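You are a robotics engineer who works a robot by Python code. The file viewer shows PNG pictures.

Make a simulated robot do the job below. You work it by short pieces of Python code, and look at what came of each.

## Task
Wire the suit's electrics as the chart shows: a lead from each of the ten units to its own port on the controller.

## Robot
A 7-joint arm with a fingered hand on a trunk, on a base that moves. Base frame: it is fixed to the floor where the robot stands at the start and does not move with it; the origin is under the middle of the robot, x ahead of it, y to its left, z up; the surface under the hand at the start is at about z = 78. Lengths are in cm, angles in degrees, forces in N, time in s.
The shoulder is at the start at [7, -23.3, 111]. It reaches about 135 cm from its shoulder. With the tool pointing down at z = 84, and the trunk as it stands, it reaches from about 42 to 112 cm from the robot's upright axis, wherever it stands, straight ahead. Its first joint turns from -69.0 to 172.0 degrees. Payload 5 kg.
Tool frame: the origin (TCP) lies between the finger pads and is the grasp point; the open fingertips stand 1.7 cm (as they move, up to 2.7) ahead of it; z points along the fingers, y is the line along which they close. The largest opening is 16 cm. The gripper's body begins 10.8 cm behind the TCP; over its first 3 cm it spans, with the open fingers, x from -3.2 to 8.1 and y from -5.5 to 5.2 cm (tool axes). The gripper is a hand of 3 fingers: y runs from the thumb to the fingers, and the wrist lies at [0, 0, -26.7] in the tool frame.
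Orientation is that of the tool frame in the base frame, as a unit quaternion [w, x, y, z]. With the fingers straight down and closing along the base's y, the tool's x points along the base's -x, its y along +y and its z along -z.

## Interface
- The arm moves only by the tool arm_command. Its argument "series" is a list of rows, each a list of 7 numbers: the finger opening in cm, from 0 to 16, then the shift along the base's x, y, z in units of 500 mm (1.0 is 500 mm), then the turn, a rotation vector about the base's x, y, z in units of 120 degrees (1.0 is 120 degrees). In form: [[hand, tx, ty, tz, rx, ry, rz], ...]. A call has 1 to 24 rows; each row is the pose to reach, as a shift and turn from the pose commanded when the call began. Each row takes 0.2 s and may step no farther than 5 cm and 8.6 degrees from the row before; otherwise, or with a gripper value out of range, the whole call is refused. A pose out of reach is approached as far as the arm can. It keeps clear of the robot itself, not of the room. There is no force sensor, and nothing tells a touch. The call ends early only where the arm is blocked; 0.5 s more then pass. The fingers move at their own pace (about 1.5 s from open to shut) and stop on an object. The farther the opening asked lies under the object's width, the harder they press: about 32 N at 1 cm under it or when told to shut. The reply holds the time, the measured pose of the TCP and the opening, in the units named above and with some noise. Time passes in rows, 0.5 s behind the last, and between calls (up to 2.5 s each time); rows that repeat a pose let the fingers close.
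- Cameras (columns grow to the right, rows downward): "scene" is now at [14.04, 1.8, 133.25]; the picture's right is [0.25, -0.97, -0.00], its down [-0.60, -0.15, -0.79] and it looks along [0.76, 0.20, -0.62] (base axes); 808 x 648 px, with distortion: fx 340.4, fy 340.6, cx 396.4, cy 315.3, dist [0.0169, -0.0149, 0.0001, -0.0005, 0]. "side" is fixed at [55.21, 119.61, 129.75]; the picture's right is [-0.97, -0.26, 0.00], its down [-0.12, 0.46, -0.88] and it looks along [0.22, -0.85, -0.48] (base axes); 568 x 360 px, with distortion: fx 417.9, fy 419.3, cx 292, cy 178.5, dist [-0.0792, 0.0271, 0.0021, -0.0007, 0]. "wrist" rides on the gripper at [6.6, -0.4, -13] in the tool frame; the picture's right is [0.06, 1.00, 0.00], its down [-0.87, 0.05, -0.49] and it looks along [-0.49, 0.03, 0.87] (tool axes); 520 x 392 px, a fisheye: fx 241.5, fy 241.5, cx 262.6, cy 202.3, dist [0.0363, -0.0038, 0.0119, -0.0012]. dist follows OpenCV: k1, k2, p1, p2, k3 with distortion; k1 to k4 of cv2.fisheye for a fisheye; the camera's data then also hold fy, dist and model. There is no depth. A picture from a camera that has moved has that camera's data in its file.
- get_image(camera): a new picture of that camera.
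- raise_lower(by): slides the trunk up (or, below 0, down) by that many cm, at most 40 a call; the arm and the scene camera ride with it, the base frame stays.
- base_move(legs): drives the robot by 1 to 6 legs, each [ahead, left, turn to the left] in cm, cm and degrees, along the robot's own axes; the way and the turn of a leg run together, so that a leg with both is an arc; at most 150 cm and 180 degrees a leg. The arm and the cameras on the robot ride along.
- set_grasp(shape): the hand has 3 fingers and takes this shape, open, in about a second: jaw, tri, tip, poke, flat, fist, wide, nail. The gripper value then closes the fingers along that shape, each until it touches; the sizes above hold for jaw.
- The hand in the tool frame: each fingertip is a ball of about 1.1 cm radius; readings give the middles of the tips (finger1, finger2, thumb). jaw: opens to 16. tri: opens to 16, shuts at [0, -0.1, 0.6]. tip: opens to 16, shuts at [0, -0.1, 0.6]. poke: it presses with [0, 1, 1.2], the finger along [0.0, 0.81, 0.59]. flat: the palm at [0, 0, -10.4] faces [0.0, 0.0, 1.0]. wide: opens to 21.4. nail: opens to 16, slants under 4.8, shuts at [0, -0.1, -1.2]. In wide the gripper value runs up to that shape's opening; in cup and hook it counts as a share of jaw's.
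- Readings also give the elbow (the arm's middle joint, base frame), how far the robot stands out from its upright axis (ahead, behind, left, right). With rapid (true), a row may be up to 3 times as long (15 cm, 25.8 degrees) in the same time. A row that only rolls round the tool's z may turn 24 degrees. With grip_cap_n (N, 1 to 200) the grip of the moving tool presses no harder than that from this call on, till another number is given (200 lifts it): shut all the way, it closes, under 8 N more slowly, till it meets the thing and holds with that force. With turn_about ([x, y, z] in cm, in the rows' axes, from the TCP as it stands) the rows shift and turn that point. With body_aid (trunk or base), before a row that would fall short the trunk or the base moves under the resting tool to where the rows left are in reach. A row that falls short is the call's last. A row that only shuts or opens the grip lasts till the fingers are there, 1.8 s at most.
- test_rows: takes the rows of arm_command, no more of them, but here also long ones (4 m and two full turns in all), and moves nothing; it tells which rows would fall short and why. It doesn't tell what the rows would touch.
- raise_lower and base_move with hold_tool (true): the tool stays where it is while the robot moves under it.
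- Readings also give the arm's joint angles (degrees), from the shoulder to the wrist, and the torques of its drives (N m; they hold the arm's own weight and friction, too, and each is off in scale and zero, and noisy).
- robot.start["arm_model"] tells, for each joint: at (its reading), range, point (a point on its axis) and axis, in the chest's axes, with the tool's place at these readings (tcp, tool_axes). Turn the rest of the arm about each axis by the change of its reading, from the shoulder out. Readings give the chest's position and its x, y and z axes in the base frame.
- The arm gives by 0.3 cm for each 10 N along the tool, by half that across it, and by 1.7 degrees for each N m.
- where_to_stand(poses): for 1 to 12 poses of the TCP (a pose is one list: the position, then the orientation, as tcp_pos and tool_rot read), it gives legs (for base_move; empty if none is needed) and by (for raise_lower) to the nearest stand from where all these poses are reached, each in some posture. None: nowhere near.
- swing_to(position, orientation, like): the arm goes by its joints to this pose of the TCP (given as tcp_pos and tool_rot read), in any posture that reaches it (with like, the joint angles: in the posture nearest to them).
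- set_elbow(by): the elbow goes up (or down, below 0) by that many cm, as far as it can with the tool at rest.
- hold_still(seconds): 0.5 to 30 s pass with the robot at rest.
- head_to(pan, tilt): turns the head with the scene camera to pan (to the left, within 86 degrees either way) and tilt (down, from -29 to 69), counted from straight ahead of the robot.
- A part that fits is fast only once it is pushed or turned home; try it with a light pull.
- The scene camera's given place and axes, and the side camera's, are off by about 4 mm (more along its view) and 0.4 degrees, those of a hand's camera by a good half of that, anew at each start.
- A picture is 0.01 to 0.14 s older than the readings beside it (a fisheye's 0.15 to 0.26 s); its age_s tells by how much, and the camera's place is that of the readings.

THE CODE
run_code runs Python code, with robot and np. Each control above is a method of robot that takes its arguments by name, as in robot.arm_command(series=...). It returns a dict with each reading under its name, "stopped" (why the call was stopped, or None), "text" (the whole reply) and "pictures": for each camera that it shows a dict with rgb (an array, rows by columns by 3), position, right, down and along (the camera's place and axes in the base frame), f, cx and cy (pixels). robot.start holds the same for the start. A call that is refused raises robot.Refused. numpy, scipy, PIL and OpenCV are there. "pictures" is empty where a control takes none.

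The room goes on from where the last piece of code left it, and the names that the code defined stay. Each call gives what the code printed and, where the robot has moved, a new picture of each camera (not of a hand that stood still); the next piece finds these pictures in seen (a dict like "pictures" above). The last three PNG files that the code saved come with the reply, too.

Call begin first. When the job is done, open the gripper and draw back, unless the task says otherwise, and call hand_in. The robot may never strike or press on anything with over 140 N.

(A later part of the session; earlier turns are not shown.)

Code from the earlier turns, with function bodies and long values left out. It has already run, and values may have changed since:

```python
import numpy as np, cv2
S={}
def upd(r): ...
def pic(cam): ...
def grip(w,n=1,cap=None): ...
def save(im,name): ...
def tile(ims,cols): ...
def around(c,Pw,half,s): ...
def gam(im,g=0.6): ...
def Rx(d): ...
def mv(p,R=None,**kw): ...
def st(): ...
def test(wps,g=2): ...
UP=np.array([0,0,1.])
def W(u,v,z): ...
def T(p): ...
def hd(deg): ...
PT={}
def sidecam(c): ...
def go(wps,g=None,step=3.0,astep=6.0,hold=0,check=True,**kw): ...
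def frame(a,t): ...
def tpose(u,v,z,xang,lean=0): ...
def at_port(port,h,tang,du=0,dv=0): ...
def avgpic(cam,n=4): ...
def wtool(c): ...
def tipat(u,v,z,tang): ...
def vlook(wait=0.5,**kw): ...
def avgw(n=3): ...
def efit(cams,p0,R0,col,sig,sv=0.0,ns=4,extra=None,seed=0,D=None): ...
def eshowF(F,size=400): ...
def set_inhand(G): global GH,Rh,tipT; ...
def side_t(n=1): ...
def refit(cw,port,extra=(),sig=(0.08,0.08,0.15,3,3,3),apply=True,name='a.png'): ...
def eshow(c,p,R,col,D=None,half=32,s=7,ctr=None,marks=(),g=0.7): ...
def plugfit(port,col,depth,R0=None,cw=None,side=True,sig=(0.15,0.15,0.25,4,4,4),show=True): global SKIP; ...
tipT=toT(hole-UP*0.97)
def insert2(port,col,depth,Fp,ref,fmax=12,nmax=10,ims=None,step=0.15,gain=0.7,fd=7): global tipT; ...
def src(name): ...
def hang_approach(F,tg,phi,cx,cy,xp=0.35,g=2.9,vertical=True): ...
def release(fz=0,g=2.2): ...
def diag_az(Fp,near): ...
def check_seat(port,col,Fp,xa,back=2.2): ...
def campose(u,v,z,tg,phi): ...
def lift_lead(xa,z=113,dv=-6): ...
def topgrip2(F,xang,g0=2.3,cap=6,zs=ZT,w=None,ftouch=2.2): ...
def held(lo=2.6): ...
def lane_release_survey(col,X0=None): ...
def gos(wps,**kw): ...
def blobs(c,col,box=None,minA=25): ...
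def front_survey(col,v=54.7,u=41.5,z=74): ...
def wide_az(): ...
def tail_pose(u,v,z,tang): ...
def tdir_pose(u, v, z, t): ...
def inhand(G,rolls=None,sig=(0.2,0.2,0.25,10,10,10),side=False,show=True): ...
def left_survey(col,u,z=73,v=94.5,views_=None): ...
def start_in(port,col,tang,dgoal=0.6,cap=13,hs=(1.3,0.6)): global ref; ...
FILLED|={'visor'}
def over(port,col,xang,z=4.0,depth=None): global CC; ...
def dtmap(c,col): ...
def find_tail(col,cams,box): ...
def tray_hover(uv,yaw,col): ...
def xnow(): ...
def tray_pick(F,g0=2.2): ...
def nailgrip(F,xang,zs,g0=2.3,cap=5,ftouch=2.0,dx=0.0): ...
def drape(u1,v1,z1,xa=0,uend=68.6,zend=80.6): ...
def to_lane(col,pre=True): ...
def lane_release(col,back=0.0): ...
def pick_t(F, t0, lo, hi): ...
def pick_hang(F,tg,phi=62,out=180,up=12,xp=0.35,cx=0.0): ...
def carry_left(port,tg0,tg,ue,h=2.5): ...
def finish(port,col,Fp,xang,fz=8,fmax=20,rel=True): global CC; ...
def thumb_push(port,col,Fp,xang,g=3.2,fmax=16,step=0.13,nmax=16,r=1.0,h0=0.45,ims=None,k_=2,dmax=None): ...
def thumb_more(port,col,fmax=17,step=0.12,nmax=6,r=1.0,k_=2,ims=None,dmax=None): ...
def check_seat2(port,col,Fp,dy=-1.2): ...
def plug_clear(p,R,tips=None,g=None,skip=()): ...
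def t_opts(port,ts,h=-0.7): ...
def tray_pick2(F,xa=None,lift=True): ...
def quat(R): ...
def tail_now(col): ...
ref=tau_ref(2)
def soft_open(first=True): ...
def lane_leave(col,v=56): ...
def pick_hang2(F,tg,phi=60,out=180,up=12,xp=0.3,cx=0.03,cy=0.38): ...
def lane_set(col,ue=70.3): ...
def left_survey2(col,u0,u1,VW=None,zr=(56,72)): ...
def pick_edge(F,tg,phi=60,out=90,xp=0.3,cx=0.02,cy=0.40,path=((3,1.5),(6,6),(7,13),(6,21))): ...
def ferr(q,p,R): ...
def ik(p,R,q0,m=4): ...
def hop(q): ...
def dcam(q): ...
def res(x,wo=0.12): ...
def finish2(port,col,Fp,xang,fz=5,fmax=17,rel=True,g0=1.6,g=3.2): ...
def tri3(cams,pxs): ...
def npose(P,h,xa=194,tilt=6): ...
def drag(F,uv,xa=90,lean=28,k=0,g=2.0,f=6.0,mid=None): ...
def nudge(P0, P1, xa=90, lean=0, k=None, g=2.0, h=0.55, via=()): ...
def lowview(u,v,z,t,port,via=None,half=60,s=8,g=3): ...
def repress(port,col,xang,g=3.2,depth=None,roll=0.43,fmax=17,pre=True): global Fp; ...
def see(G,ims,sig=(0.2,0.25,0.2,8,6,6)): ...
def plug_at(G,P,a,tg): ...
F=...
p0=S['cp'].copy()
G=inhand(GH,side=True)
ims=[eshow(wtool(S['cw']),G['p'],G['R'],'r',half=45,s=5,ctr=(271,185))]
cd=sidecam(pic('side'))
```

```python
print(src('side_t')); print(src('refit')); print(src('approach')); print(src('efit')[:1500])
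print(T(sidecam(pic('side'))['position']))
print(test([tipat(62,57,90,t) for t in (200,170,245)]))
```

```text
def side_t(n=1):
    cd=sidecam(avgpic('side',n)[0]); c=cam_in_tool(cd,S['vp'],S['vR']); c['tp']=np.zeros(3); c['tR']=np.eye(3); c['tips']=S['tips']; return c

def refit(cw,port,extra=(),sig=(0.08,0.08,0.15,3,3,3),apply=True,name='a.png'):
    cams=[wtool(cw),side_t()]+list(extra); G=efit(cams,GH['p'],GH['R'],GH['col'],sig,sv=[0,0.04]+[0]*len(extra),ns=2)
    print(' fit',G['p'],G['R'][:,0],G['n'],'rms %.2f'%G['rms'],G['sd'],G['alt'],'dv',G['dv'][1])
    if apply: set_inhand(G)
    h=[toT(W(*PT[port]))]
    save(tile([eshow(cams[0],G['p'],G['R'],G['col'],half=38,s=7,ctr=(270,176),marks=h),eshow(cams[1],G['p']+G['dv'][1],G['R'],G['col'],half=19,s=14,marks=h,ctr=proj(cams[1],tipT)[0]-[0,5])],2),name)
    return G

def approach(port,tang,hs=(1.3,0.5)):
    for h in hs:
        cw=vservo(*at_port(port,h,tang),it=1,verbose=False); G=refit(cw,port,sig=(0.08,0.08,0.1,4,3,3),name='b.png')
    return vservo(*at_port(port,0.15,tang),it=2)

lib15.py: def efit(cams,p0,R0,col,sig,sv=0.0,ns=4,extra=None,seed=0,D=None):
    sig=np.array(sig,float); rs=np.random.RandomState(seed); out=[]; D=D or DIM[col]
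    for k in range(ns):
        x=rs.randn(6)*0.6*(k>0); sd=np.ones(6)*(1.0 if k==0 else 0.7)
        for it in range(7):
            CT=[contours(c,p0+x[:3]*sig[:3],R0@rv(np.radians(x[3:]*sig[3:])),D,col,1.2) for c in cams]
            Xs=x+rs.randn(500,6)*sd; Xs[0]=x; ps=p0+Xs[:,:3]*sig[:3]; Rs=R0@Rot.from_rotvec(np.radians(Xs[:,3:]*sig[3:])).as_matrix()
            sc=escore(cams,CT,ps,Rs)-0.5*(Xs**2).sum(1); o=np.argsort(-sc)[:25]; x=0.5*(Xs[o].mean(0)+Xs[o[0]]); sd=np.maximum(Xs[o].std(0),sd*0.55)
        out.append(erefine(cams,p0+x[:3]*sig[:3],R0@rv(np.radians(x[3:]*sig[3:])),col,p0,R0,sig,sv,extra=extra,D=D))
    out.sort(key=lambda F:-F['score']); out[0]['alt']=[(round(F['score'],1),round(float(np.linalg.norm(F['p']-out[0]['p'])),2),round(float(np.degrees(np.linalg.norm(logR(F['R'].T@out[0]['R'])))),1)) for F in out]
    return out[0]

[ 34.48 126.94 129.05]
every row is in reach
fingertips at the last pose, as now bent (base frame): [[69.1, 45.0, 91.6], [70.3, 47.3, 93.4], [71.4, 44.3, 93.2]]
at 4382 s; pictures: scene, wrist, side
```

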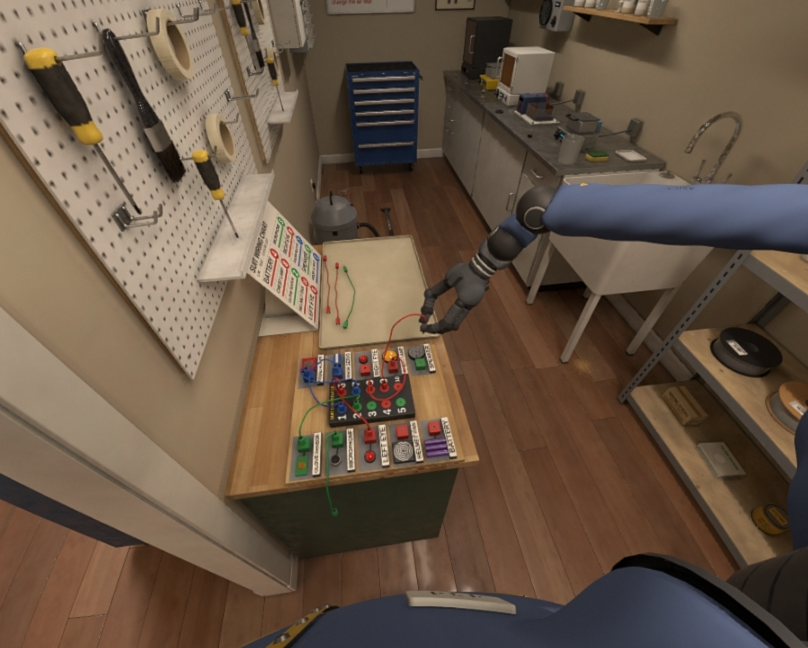

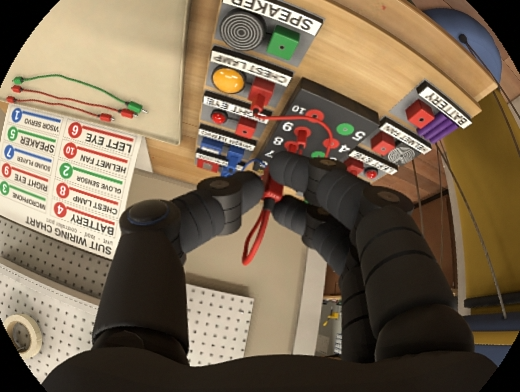

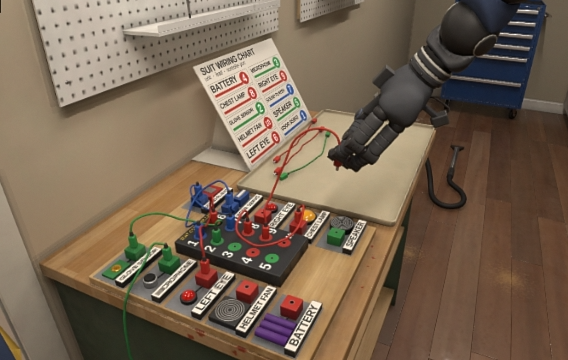

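```python
EX=[];WV=[]
for t in (175,210,250):
    go([tipat(62,60,92,t)],step=1.2,astep=3); upd(robot.hold_still(seconds=0.7)); cw=vlook(); EX.append(side_t(3)); WV.append(wtool(cw)); print(S['tips'][:,1],S['vp']-S['mp'])
out=[]
for ro in (0,22,45,67):
    out.append(efit(WV+EX,np.array([-0.07,0.38,1.5]),frame(np.array([0.61,0.15,0.78]),np.array([0.71,0.36,-0.61]))@Rx(ro),'r',(0.15,0.15,0.2,8,6,6),sv=[0,0,0,0.04,0.04,0.04],ns=2))
out.sort(key=lambda F:-F['score'])
for G in out: print(G['p'],G['R'][:,0],G['R'][:,1],G['n'],'%.1f'%G['score'],G['p']+G['R'][:,0]*2.22)
G=out[0]; print(G['dv'])
ims=[eshow(c,G['p'],G['R'],'r',half=38,s=5,ctr=(270,180)) for c in WV]+[eshow(c,G['p']+G['dv'][3+i],G['R'],'r',half=16,s=11.9) for i,c in enumerate(EX)]
save(tile(ims,3),'a.png')
```

```text
[ 0.93  1.43 -1.25] [ 0.3  -0.03 -0.02]
[ 0.93  1.43 -1.25] [ 0.39 -0.13 -0.06]
[ 0.93  1.43 -1.25] [ 0.37 -0.18 -0.01]
[0.03 0.35 1.32] [0.56 0.13 0.82] [ 0.38 -0.92 -0.11] [71, 76, 78, 5, 22, 24] 220.8 [1.27 0.64 3.13]
[0.03 0.35 1.32] [0.56 0.13 0.82] [ 0.75  0.33 -0.57] [70, 76, 78, 6, 19, 26] 212.4 [1.28 0.63 3.14]
[-0.15  0.36  1.47] [0.63 0.13 0.76] [ 0.46 -0.85 -0.23] [56, 67, 66, 5, 17, 21] 194.5 [1.26 0.66 3.17]
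[-0.13  0.36  1.36] [0.6  0.14 0.79] [ 0.77 -0.39 -0.51] [50, 61, 58, 4, 16, 25] 190.0 [1.19 0.67 3.11]
[[-0.   -0.   -0.  ]
 [-0.    0.   -0.  ]
 [ 0.   -0.    0.  ]
 [ 0.01 -0.01 -0.01]
 [ 0.02  0.01 -0.  ]
 [ 0.01  0.01  0.02]]
at 4394 s; pictures: scene, wrist, side, a.png
```

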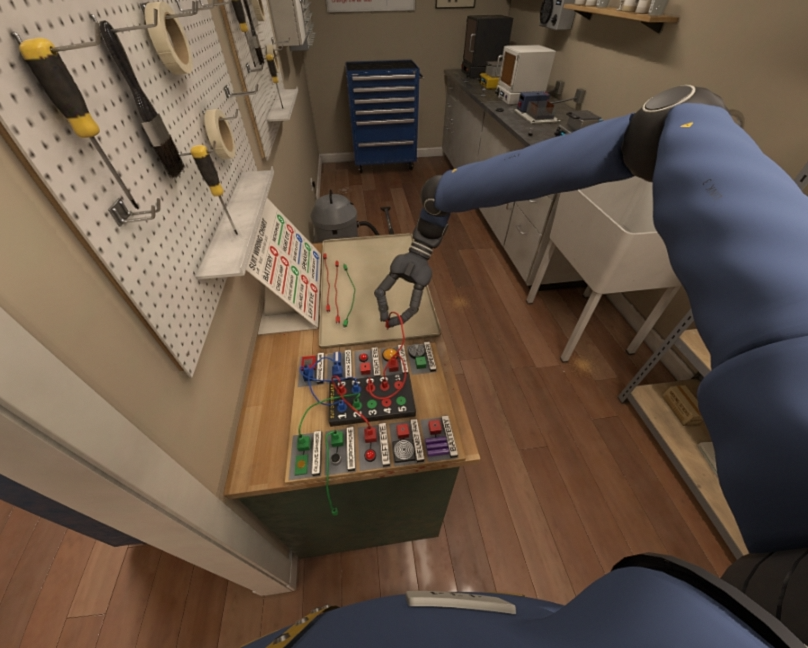

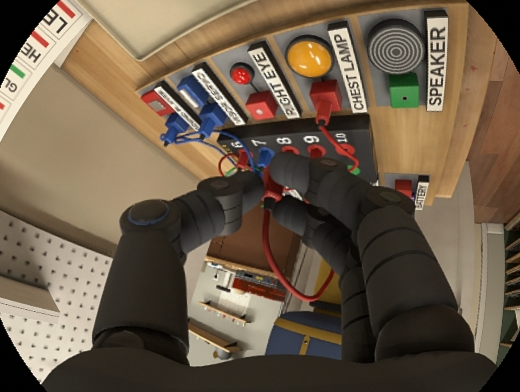

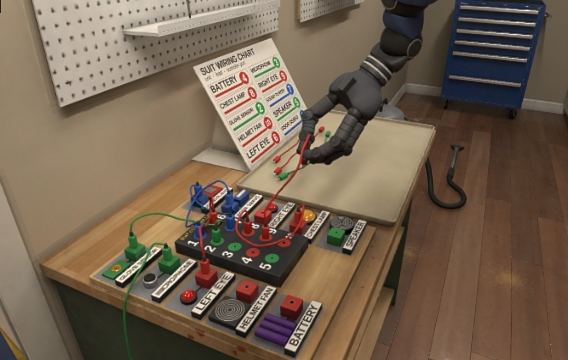

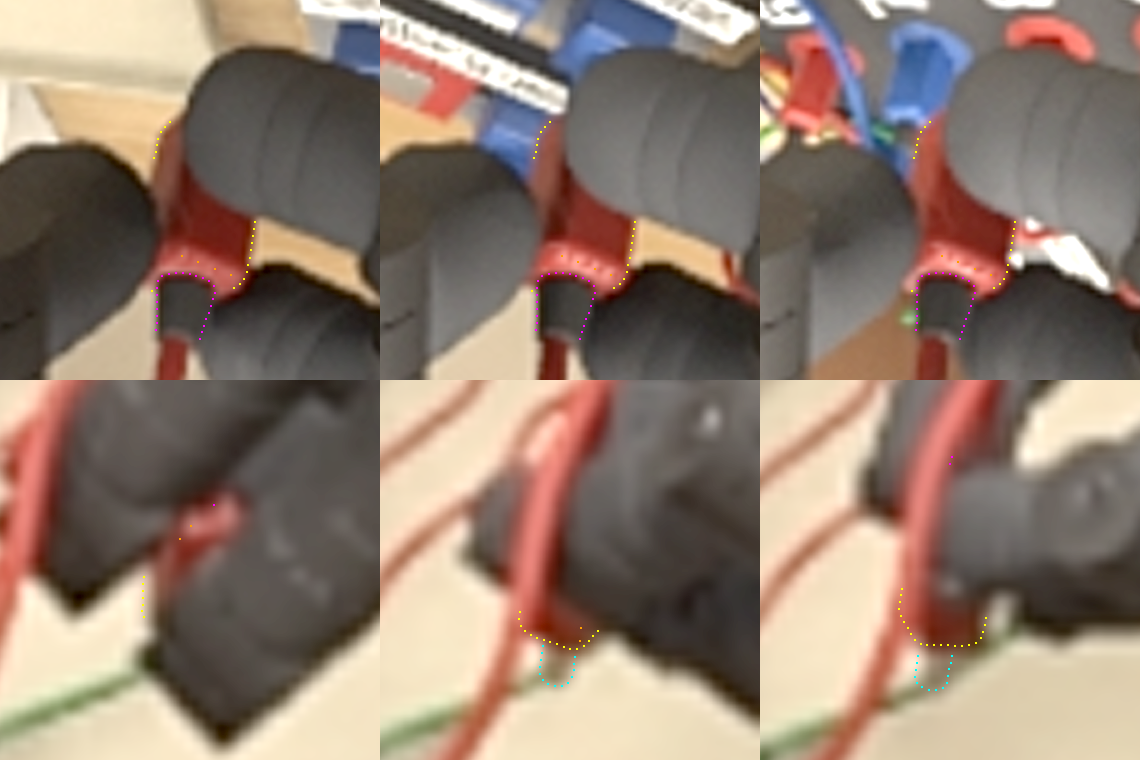

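```python
set_inhand(G)
t_opts('reye',(195,205,215))
gos([tipat(66,58,92,205),tipat(70,60,89,205),at_port('reye',2.6,205)],step=1.0,astep=3)
upd(robot.hold_still(seconds=0.7)); cw=vlook(); S['cw']=cw; G=refit(cw,'reye',extra=EX[1:],name='b.png'); st(); print(S['tips'][:,1])
cs_=pic('scene')
save(tile([gam(around(sidecam(avgpic('side',2)[0]),W(*PT['reye'])+UP*3,45,7),0.7),gam(around(cs_,W(*PT['reye'])+UP*3,45,7),0.7)],2),'c.png')
```

```text
tipT [1.27 0.64 3.13] axis [0.56 0.13 0.82] t [ 0.83 -0.09 -0.55]
195 {'p9': 2.48, 'p8': 2.48, 'chest': 3.02} {'board': 2.87, 'left': 13.18, 'right': 0.32}
205 {'chest': 2.23, 'p8': 2.72, 'p9': 3.23} {'board': 2.87, 'left': 13.65, 'right': 0.32}
215 {'chest': 1.52, 'p8': 3.05, 'p9': 3.53} {'board': 2.87, 'left': 13.92, 'right': 0.32}
 fit [0.05 0.36 1.32] [0.57 0.14 0.81] [77, 18, 20, 23] rms 0.23 [0.02 0.01 0.04 2.1  0.94 0.51] [(np.float64(120.0), 0.0, 0.0), (np.float64(116.3), 0.0, 0.0)] dv [-0.   -0.01 -0.01]
 tipT [1.33 0.66 3.11] axis [0.57 0.14 0.81] t [ 0.82 -0.1  -0.57]
t 4401.4 p [78.96 51.35 87.92] err [-0.02  0.02 -0.15] [ 0.18 -0.43 -0.23] q [  85.5   36.1 -110.7   99.5  -39.    13.3  -47.9] g 0.47
[ 0.93  1.43 -1.25]
at 4401 s; pictures: scene, wrist, side, b.png, c.png
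```

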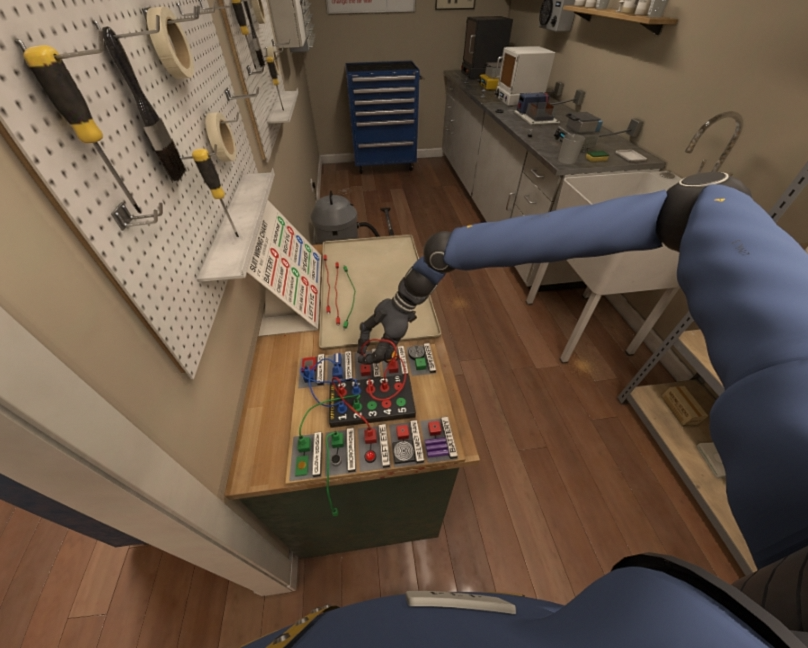

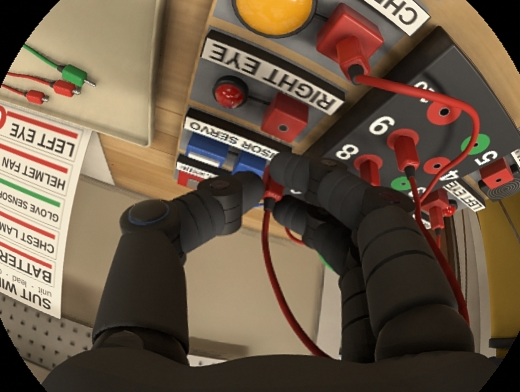

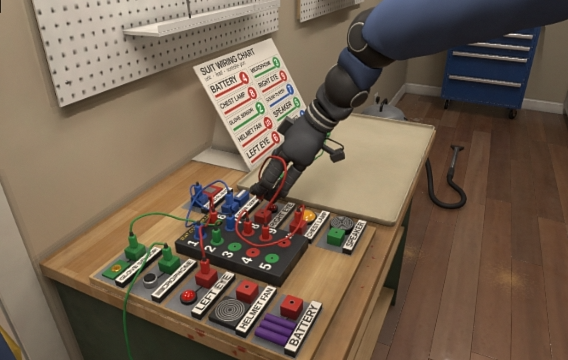

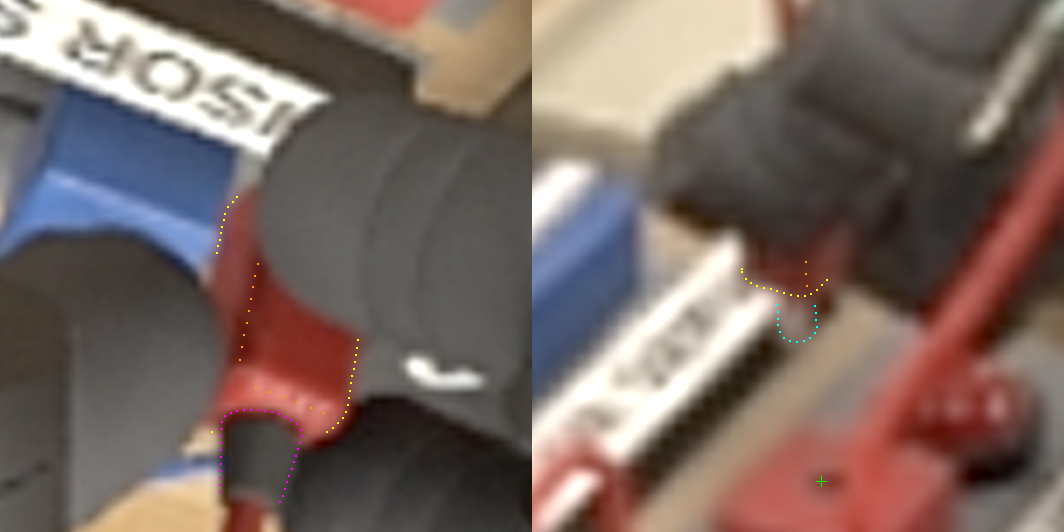

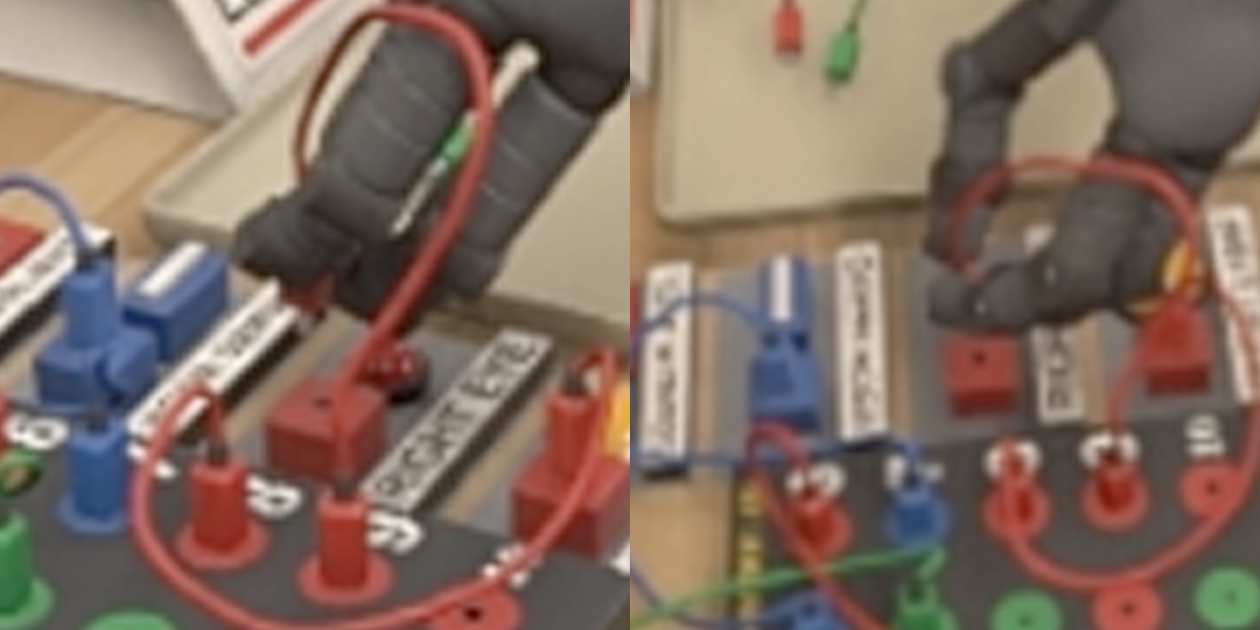

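```python
Fp,log=start_in('reye','r',205,dgoal=0.65); print(log)
```

```text
fit [0.05 0.34 1.26] [0.55 0.13 0.83] [78, 13] rms 0.20 [0.03 0.01 0.06 2.6  1.32 0.52] [(np.float64(72.5), 0.0, 0.0), (np.float64(71.8), 0.01, 0.1)] dv [ 0.01  0.   -0.  ]
 tipT [1.26 0.62 3.09] axis [0.55 0.13 0.83] t [ 0.84 -0.08 -0.54]
 fit [0.05 0.37 1.25] [0.54 0.14 0.83] [75, 19] rms 0.19 [0.03 0.01 0.06 2.34 1.39 0.61] [(np.float64(70.3), 0.0, 0.0), (np.float64(70.3), 0.0, 0.2)] dv [0.01 0.01 0.01]
 tipT [1.24 0.69 3.1 ] axis [0.54 0.14 0.83] t [ 0.84 -0.09 -0.53]
  vservo [-0.06  0.01  0.04] [-0.22  0.12 -0.15] 26
  vservo [-0.06  0.01  0.02] [-0.2   0.12 -0.15] 26
  vservo [0.03 0.01 0.05] [-0.22  0.11 -0.15] 27
  d -0.10 F 0.5 [-0.05  0.01] [ 0.93  1.43 -1.28]
  d 0.06 F 2.4 [-0.05  0.01] [ 0.93  1.43 -1.28]
  d 0.19 F 3.6 [-0.06  0.01] [ 0.93  1.43 -1.28]
  d 0.32 F 1.2 [-0.05  0.02] [ 0.95  1.43 -1.28]
  d 0.33 F 2.6 [-0.04  0.02] [ 0.95  1.43 -1.28]
  depth 0.23 axis [ 0.    0.01 -1.  ] n [-1.    0.08 -0.  ] [78, 3] sdz 0.05
  depth 0.23 axis [ 0.03  0.02 -1.  ] n [-1.    0.07 -0.03] [65, 6] sdz 0.06
     F 4.6 tool z 2.92 [ 0.95  1.3  -1.14]
  depth 0.29 axis [ 0.02  0.01 -1.  ] n [-1.    0.04 -0.02] [62, 4] sdz 0.06
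     F 7.5 tool z 2.84 [ 0.95  1.3  -1.14]
  depth 0.37 axis [ 0.    0.01 -1.  ] n [-1.    0.03 -0.  ] [73, 4] sdz 0.06
     F 8.4 tool z 2.76 [ 0.95  1.3  -1.32]
  depth 0.53 axis [ 0.01  0.01 -1.  ] n [-1.    0.03 -0.01] [68, 3] sdz 0.07
     F 7.9 tool z 2.60 [ 0.95  1.3  -1.32]
  depth 0.74 axis [-0.    0.02 -1.  ] n [-1.    0.07  0.01] [72, 3] sdz 0.07
     F 7.9 tool z 2.41 [ 0.95  1.3  -1.32]
[(np.float64(0.22850896850883462), 4.6070238285094085), (np.float64(0.29125592912960574), 7.509573222202319), (np.float64(0.37061667977764134), 8.362294068384672), (np.float64(0.5341563293840617), 7.912002621654646), (np.float64(0.7366790403832377), 7.862545024822216)]
at 4422 s; pictures: scene, wrist, side, b.png, a.png
```

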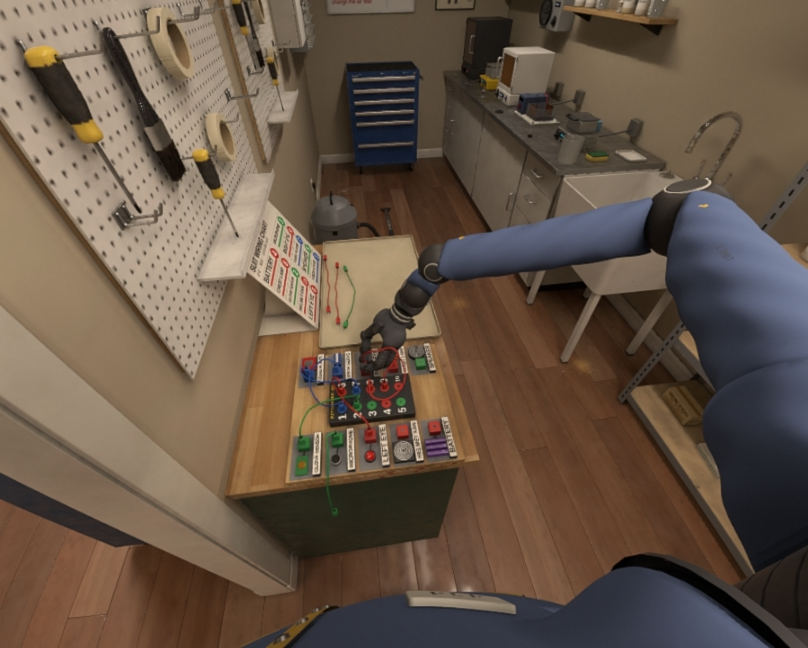

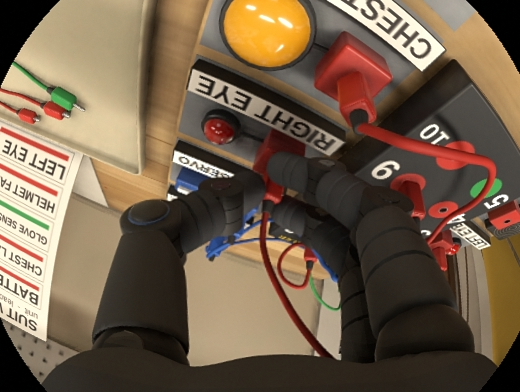

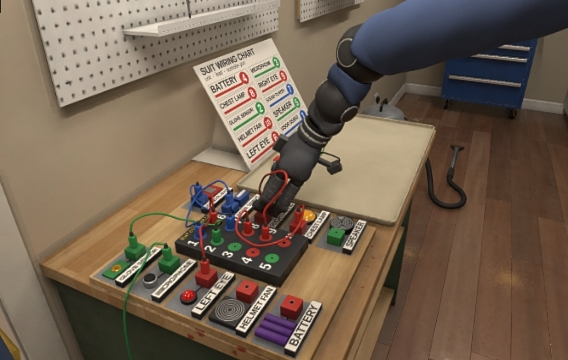

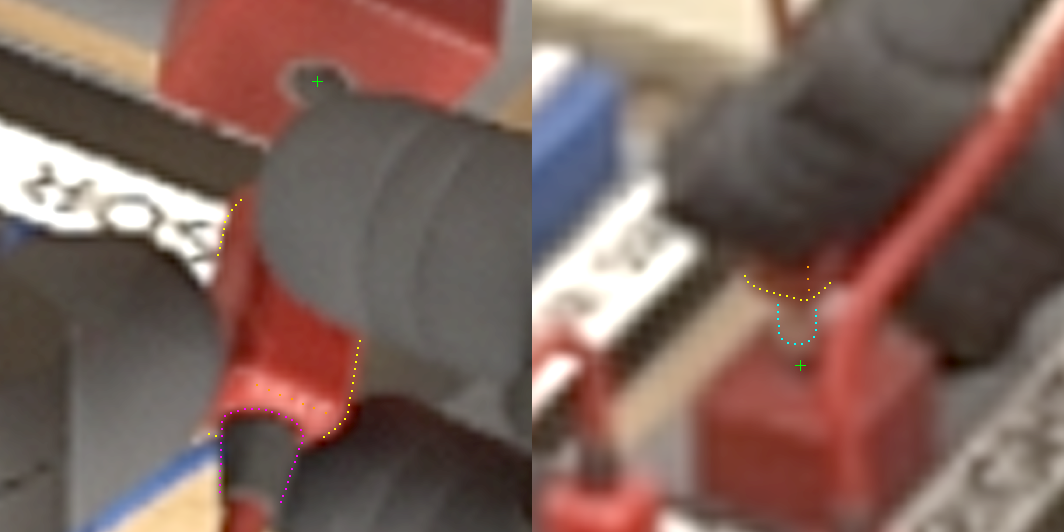

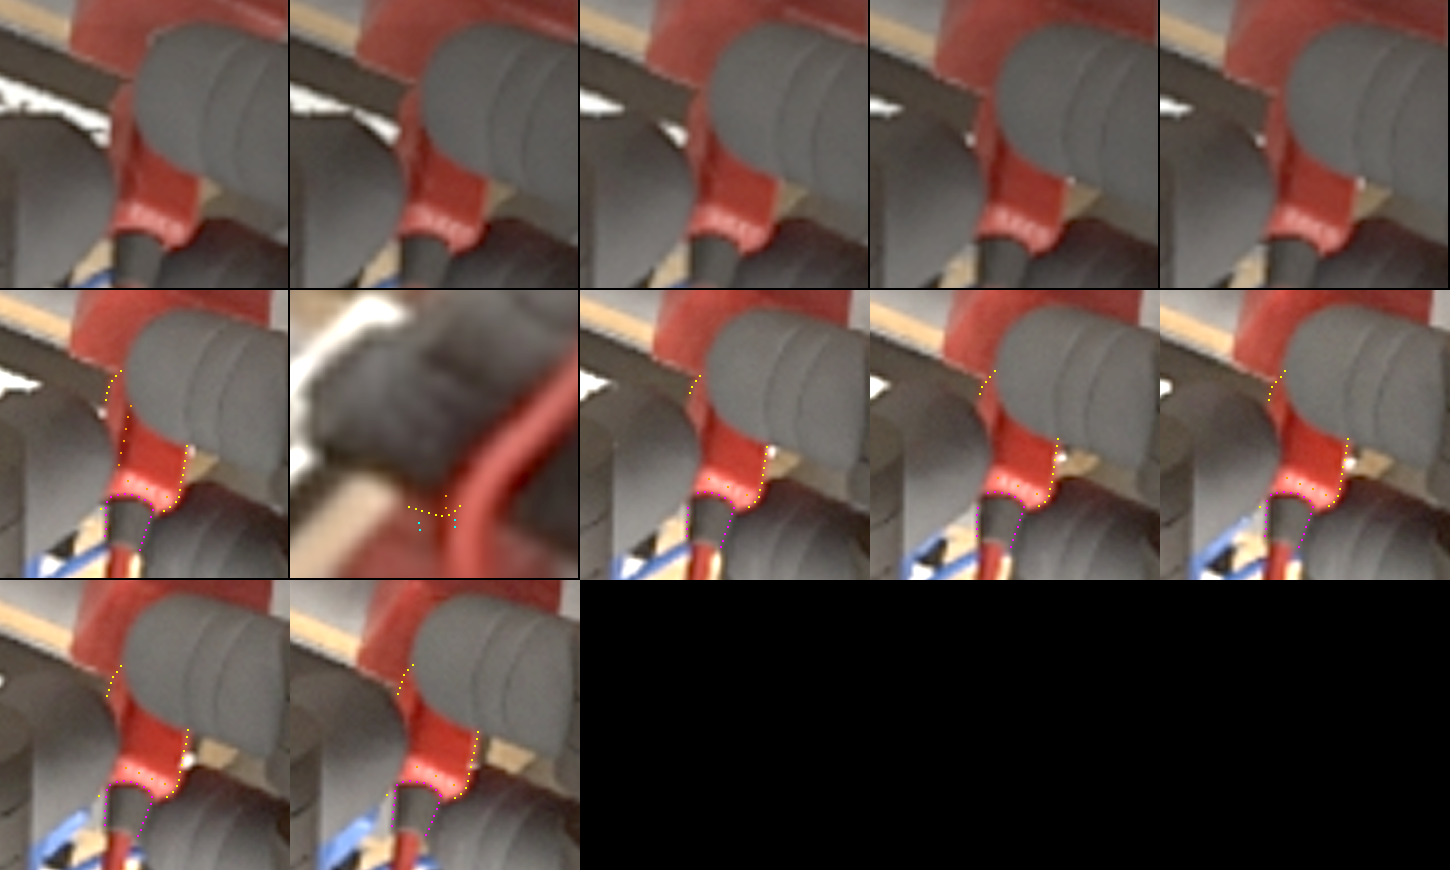

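```python
ims=[]
Fp,log=insert2('reye','r',1.1,Fp,ref,fmax=15,nmax=5,ims=ims,step=0.14,fd=30); save(tile(ims,5),'a.png'); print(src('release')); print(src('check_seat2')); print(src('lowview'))
```

```text
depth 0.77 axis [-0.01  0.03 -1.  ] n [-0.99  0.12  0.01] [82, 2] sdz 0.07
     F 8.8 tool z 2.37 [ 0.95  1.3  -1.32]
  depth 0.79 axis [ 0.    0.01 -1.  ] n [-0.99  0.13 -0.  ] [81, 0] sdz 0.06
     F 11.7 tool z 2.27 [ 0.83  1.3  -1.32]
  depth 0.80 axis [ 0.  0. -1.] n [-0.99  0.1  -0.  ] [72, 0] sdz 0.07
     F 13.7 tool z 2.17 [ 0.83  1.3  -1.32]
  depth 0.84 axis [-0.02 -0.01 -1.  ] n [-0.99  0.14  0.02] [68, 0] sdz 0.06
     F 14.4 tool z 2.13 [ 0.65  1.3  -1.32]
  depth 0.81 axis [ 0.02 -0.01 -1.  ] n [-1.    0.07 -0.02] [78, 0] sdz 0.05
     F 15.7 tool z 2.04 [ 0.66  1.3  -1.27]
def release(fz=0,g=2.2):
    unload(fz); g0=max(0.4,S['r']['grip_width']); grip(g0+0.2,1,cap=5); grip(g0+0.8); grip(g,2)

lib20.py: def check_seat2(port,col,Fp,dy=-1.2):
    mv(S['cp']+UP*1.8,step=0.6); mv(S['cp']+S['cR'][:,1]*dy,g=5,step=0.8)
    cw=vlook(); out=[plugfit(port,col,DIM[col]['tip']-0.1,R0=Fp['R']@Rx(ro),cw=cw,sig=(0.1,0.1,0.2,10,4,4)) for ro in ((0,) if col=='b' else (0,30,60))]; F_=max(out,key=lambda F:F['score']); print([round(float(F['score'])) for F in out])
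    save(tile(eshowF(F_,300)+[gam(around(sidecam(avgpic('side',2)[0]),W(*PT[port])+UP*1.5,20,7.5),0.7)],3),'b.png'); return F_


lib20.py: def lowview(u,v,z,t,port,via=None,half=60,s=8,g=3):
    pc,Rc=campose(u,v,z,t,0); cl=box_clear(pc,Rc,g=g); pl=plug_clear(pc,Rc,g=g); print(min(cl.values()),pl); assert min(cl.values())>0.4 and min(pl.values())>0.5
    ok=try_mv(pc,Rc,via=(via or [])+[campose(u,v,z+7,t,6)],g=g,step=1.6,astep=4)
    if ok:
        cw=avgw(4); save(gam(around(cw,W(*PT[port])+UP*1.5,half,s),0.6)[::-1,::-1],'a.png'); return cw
at 4427 s; pictures: scene, wrist, side, a.png
```

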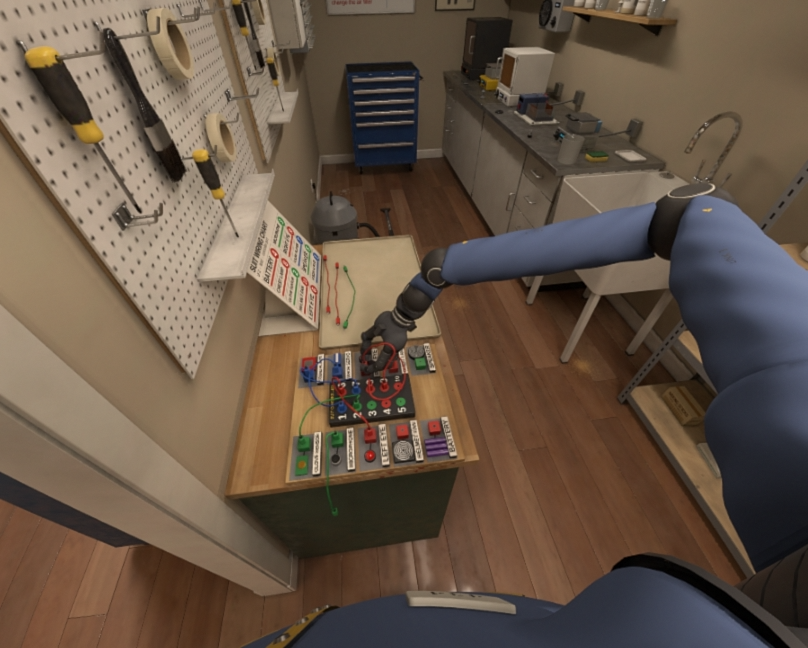

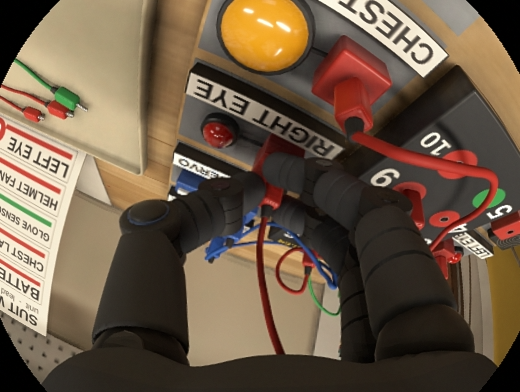

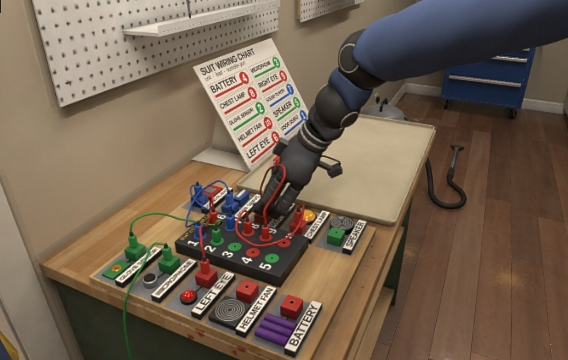

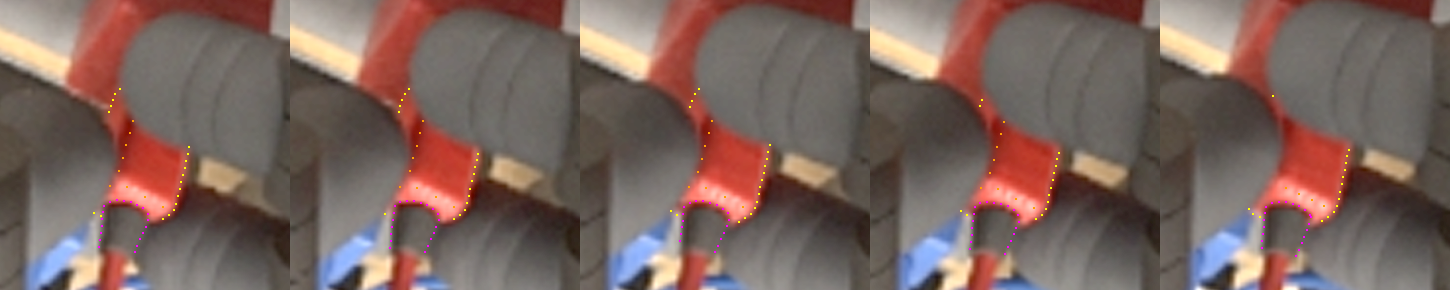

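```python
release(15,g=2.2)
z=S['cR'][:,2].copy(); p0=S['cp'].copy()
mv(p0-z*3,step=0.6); cw=vlook(); ims=[gam(around(cw,W(*PT['reye'])+UP*1.5,40,7),0.7)]
Fq=plugfit('reye','r',0.85,R0=Fp['R'],cw=cw); ims+=eshowF(Fq,560)
mv(p0-z*7+hd(205)*1.5,step=0.8); mv(p0-z*11+hd(205)*3,step=1.0)
save(tile(ims,3),'a.png')
cs_=pic('scene')
save(tile([gam(around(sidecam(avgpic('side',2)[0]),W(*PT['reye'])+UP*3,55,6),0.7),gam(around(cs_,W(*PT['reye'])+UP*3,55,6),0.7)],2),'c.png')
```

```text
depth 0.90 axis [-0.06 -0.04 -1.  ] n [-1.    0.01  0.06] [132, 18] sdz 0.04
at 4436 s; pictures: scene, wrist, side, a.png, c.png
```

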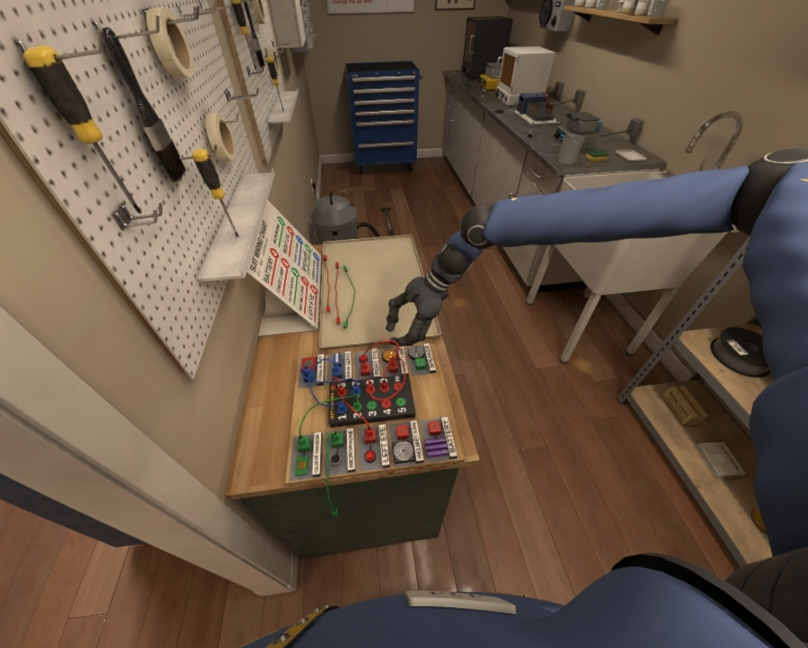

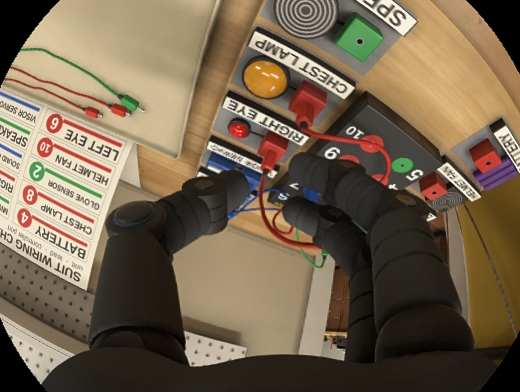

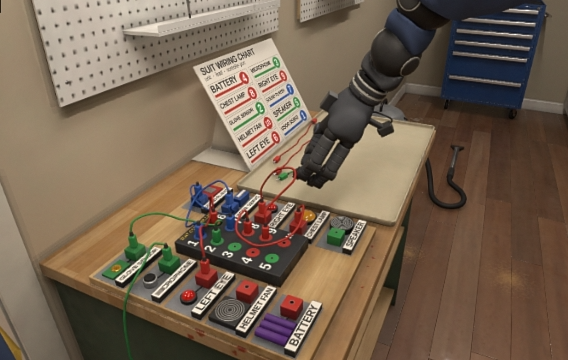

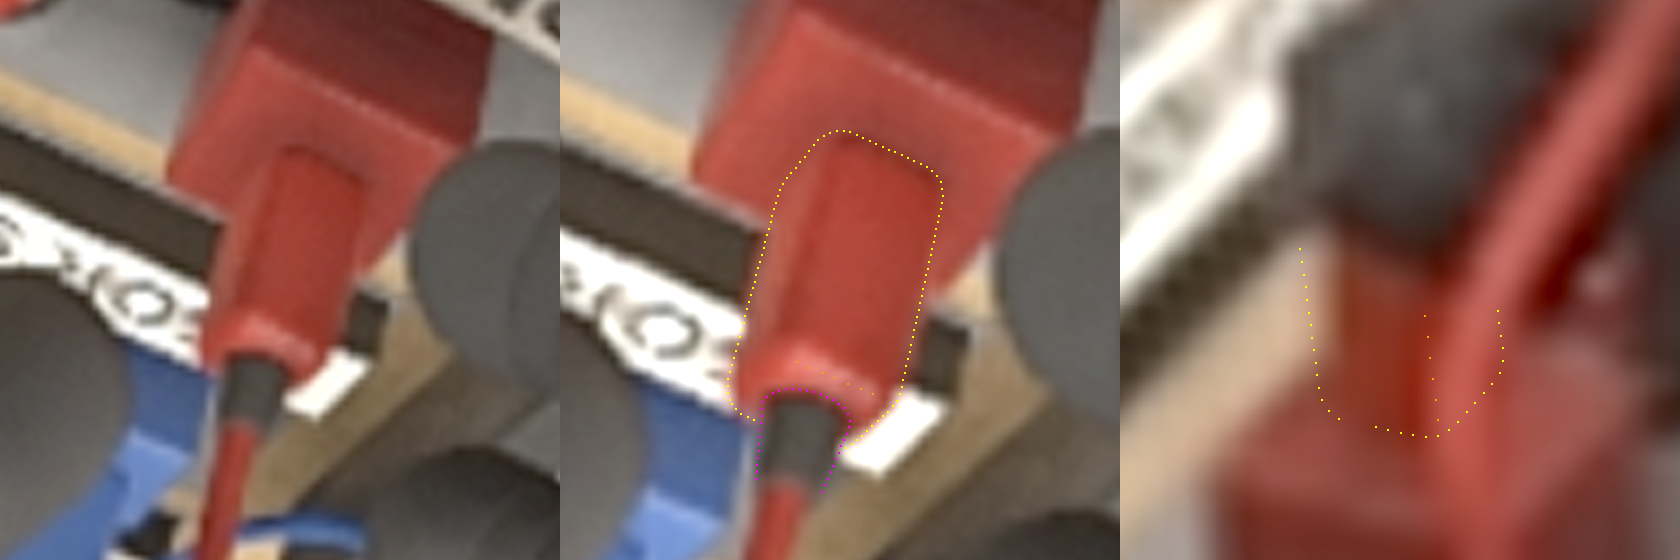

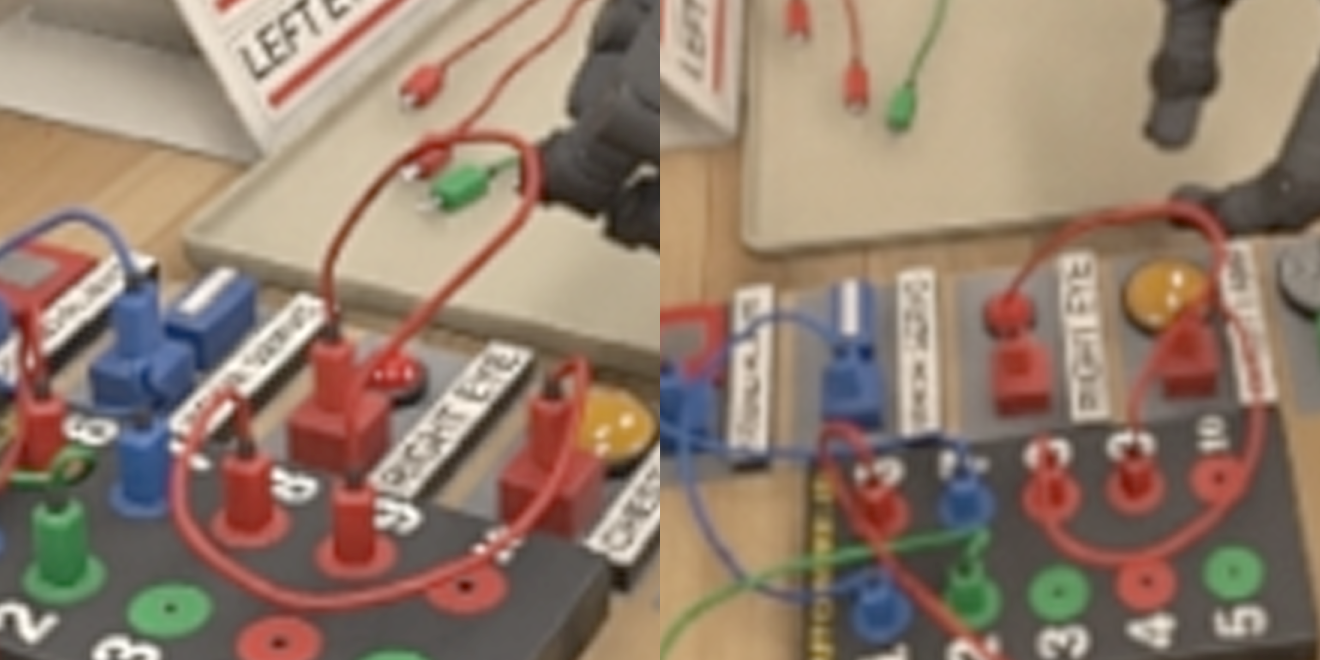

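```python
FILLED.append('reye') if isinstance(FILLED,list) else FILLED.add('reye')
mv(S['cp']+hd(230)*4+UP*1,step=1.0); mv(S['cp']+UP*7,step=1.5)
V=[]
for wp in [tpose(58,66,102,180),tpose(58,80,102,170)]:
    go([wp],step=2,g=8); V.append(avgw(2))
cs_=pic('scene'); cd=sidecam(avgpic('side',2)[0])
save(tile([gam(around(c,W(64,72,84),70,5),0.7) for c in V]+[gam(around(cs_,W(64,72,84),44,8),0.7),gam(around(cd,W(64,72,84),58,6),0.7)],2),'a.png')
```

```text
at 4444 s; pictures: scene, wrist, side
```

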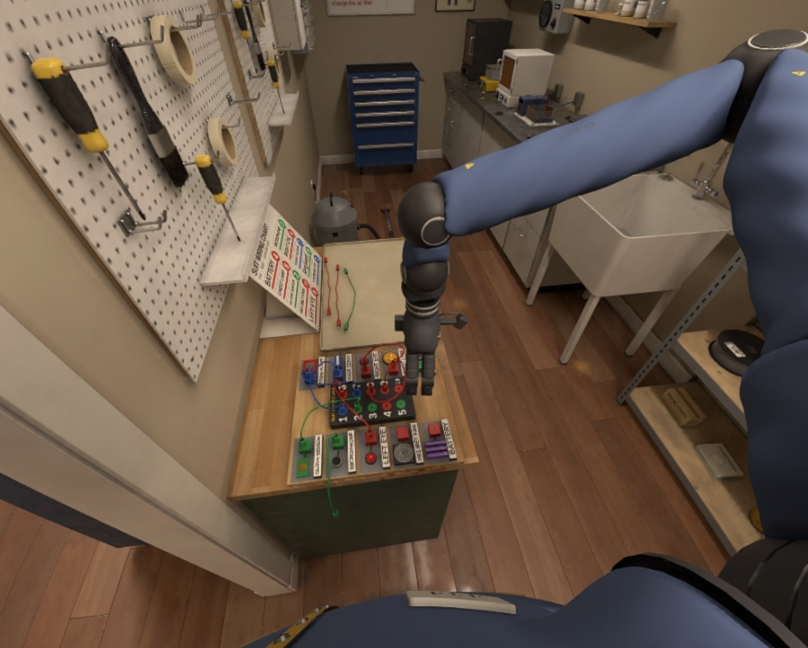

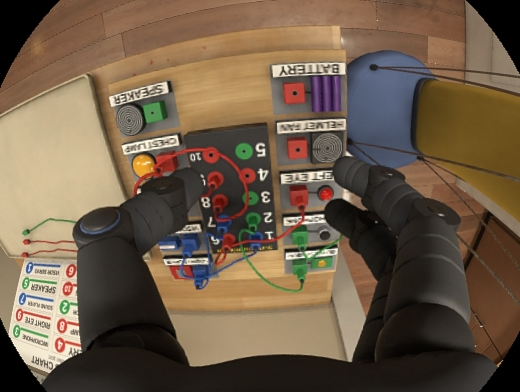

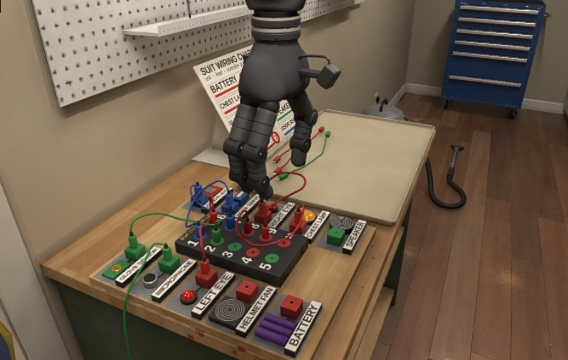

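```python
import os; print(os.getcwd(), os.path.getsize('a.png'))
save(tile([gam(around(c,W(64,72,84),60,5),0.7) for c in V],2),'b.png')
save(tile([gam(around(cs_,W(64,72,84),44,7),0.7),gam(around(cd,W(64,72,84),51,6),0.7)],2),'c.png')
```

```text
/workdir/runs/start0 3213537
at 4444 s; pictures: b.png, c.png
```

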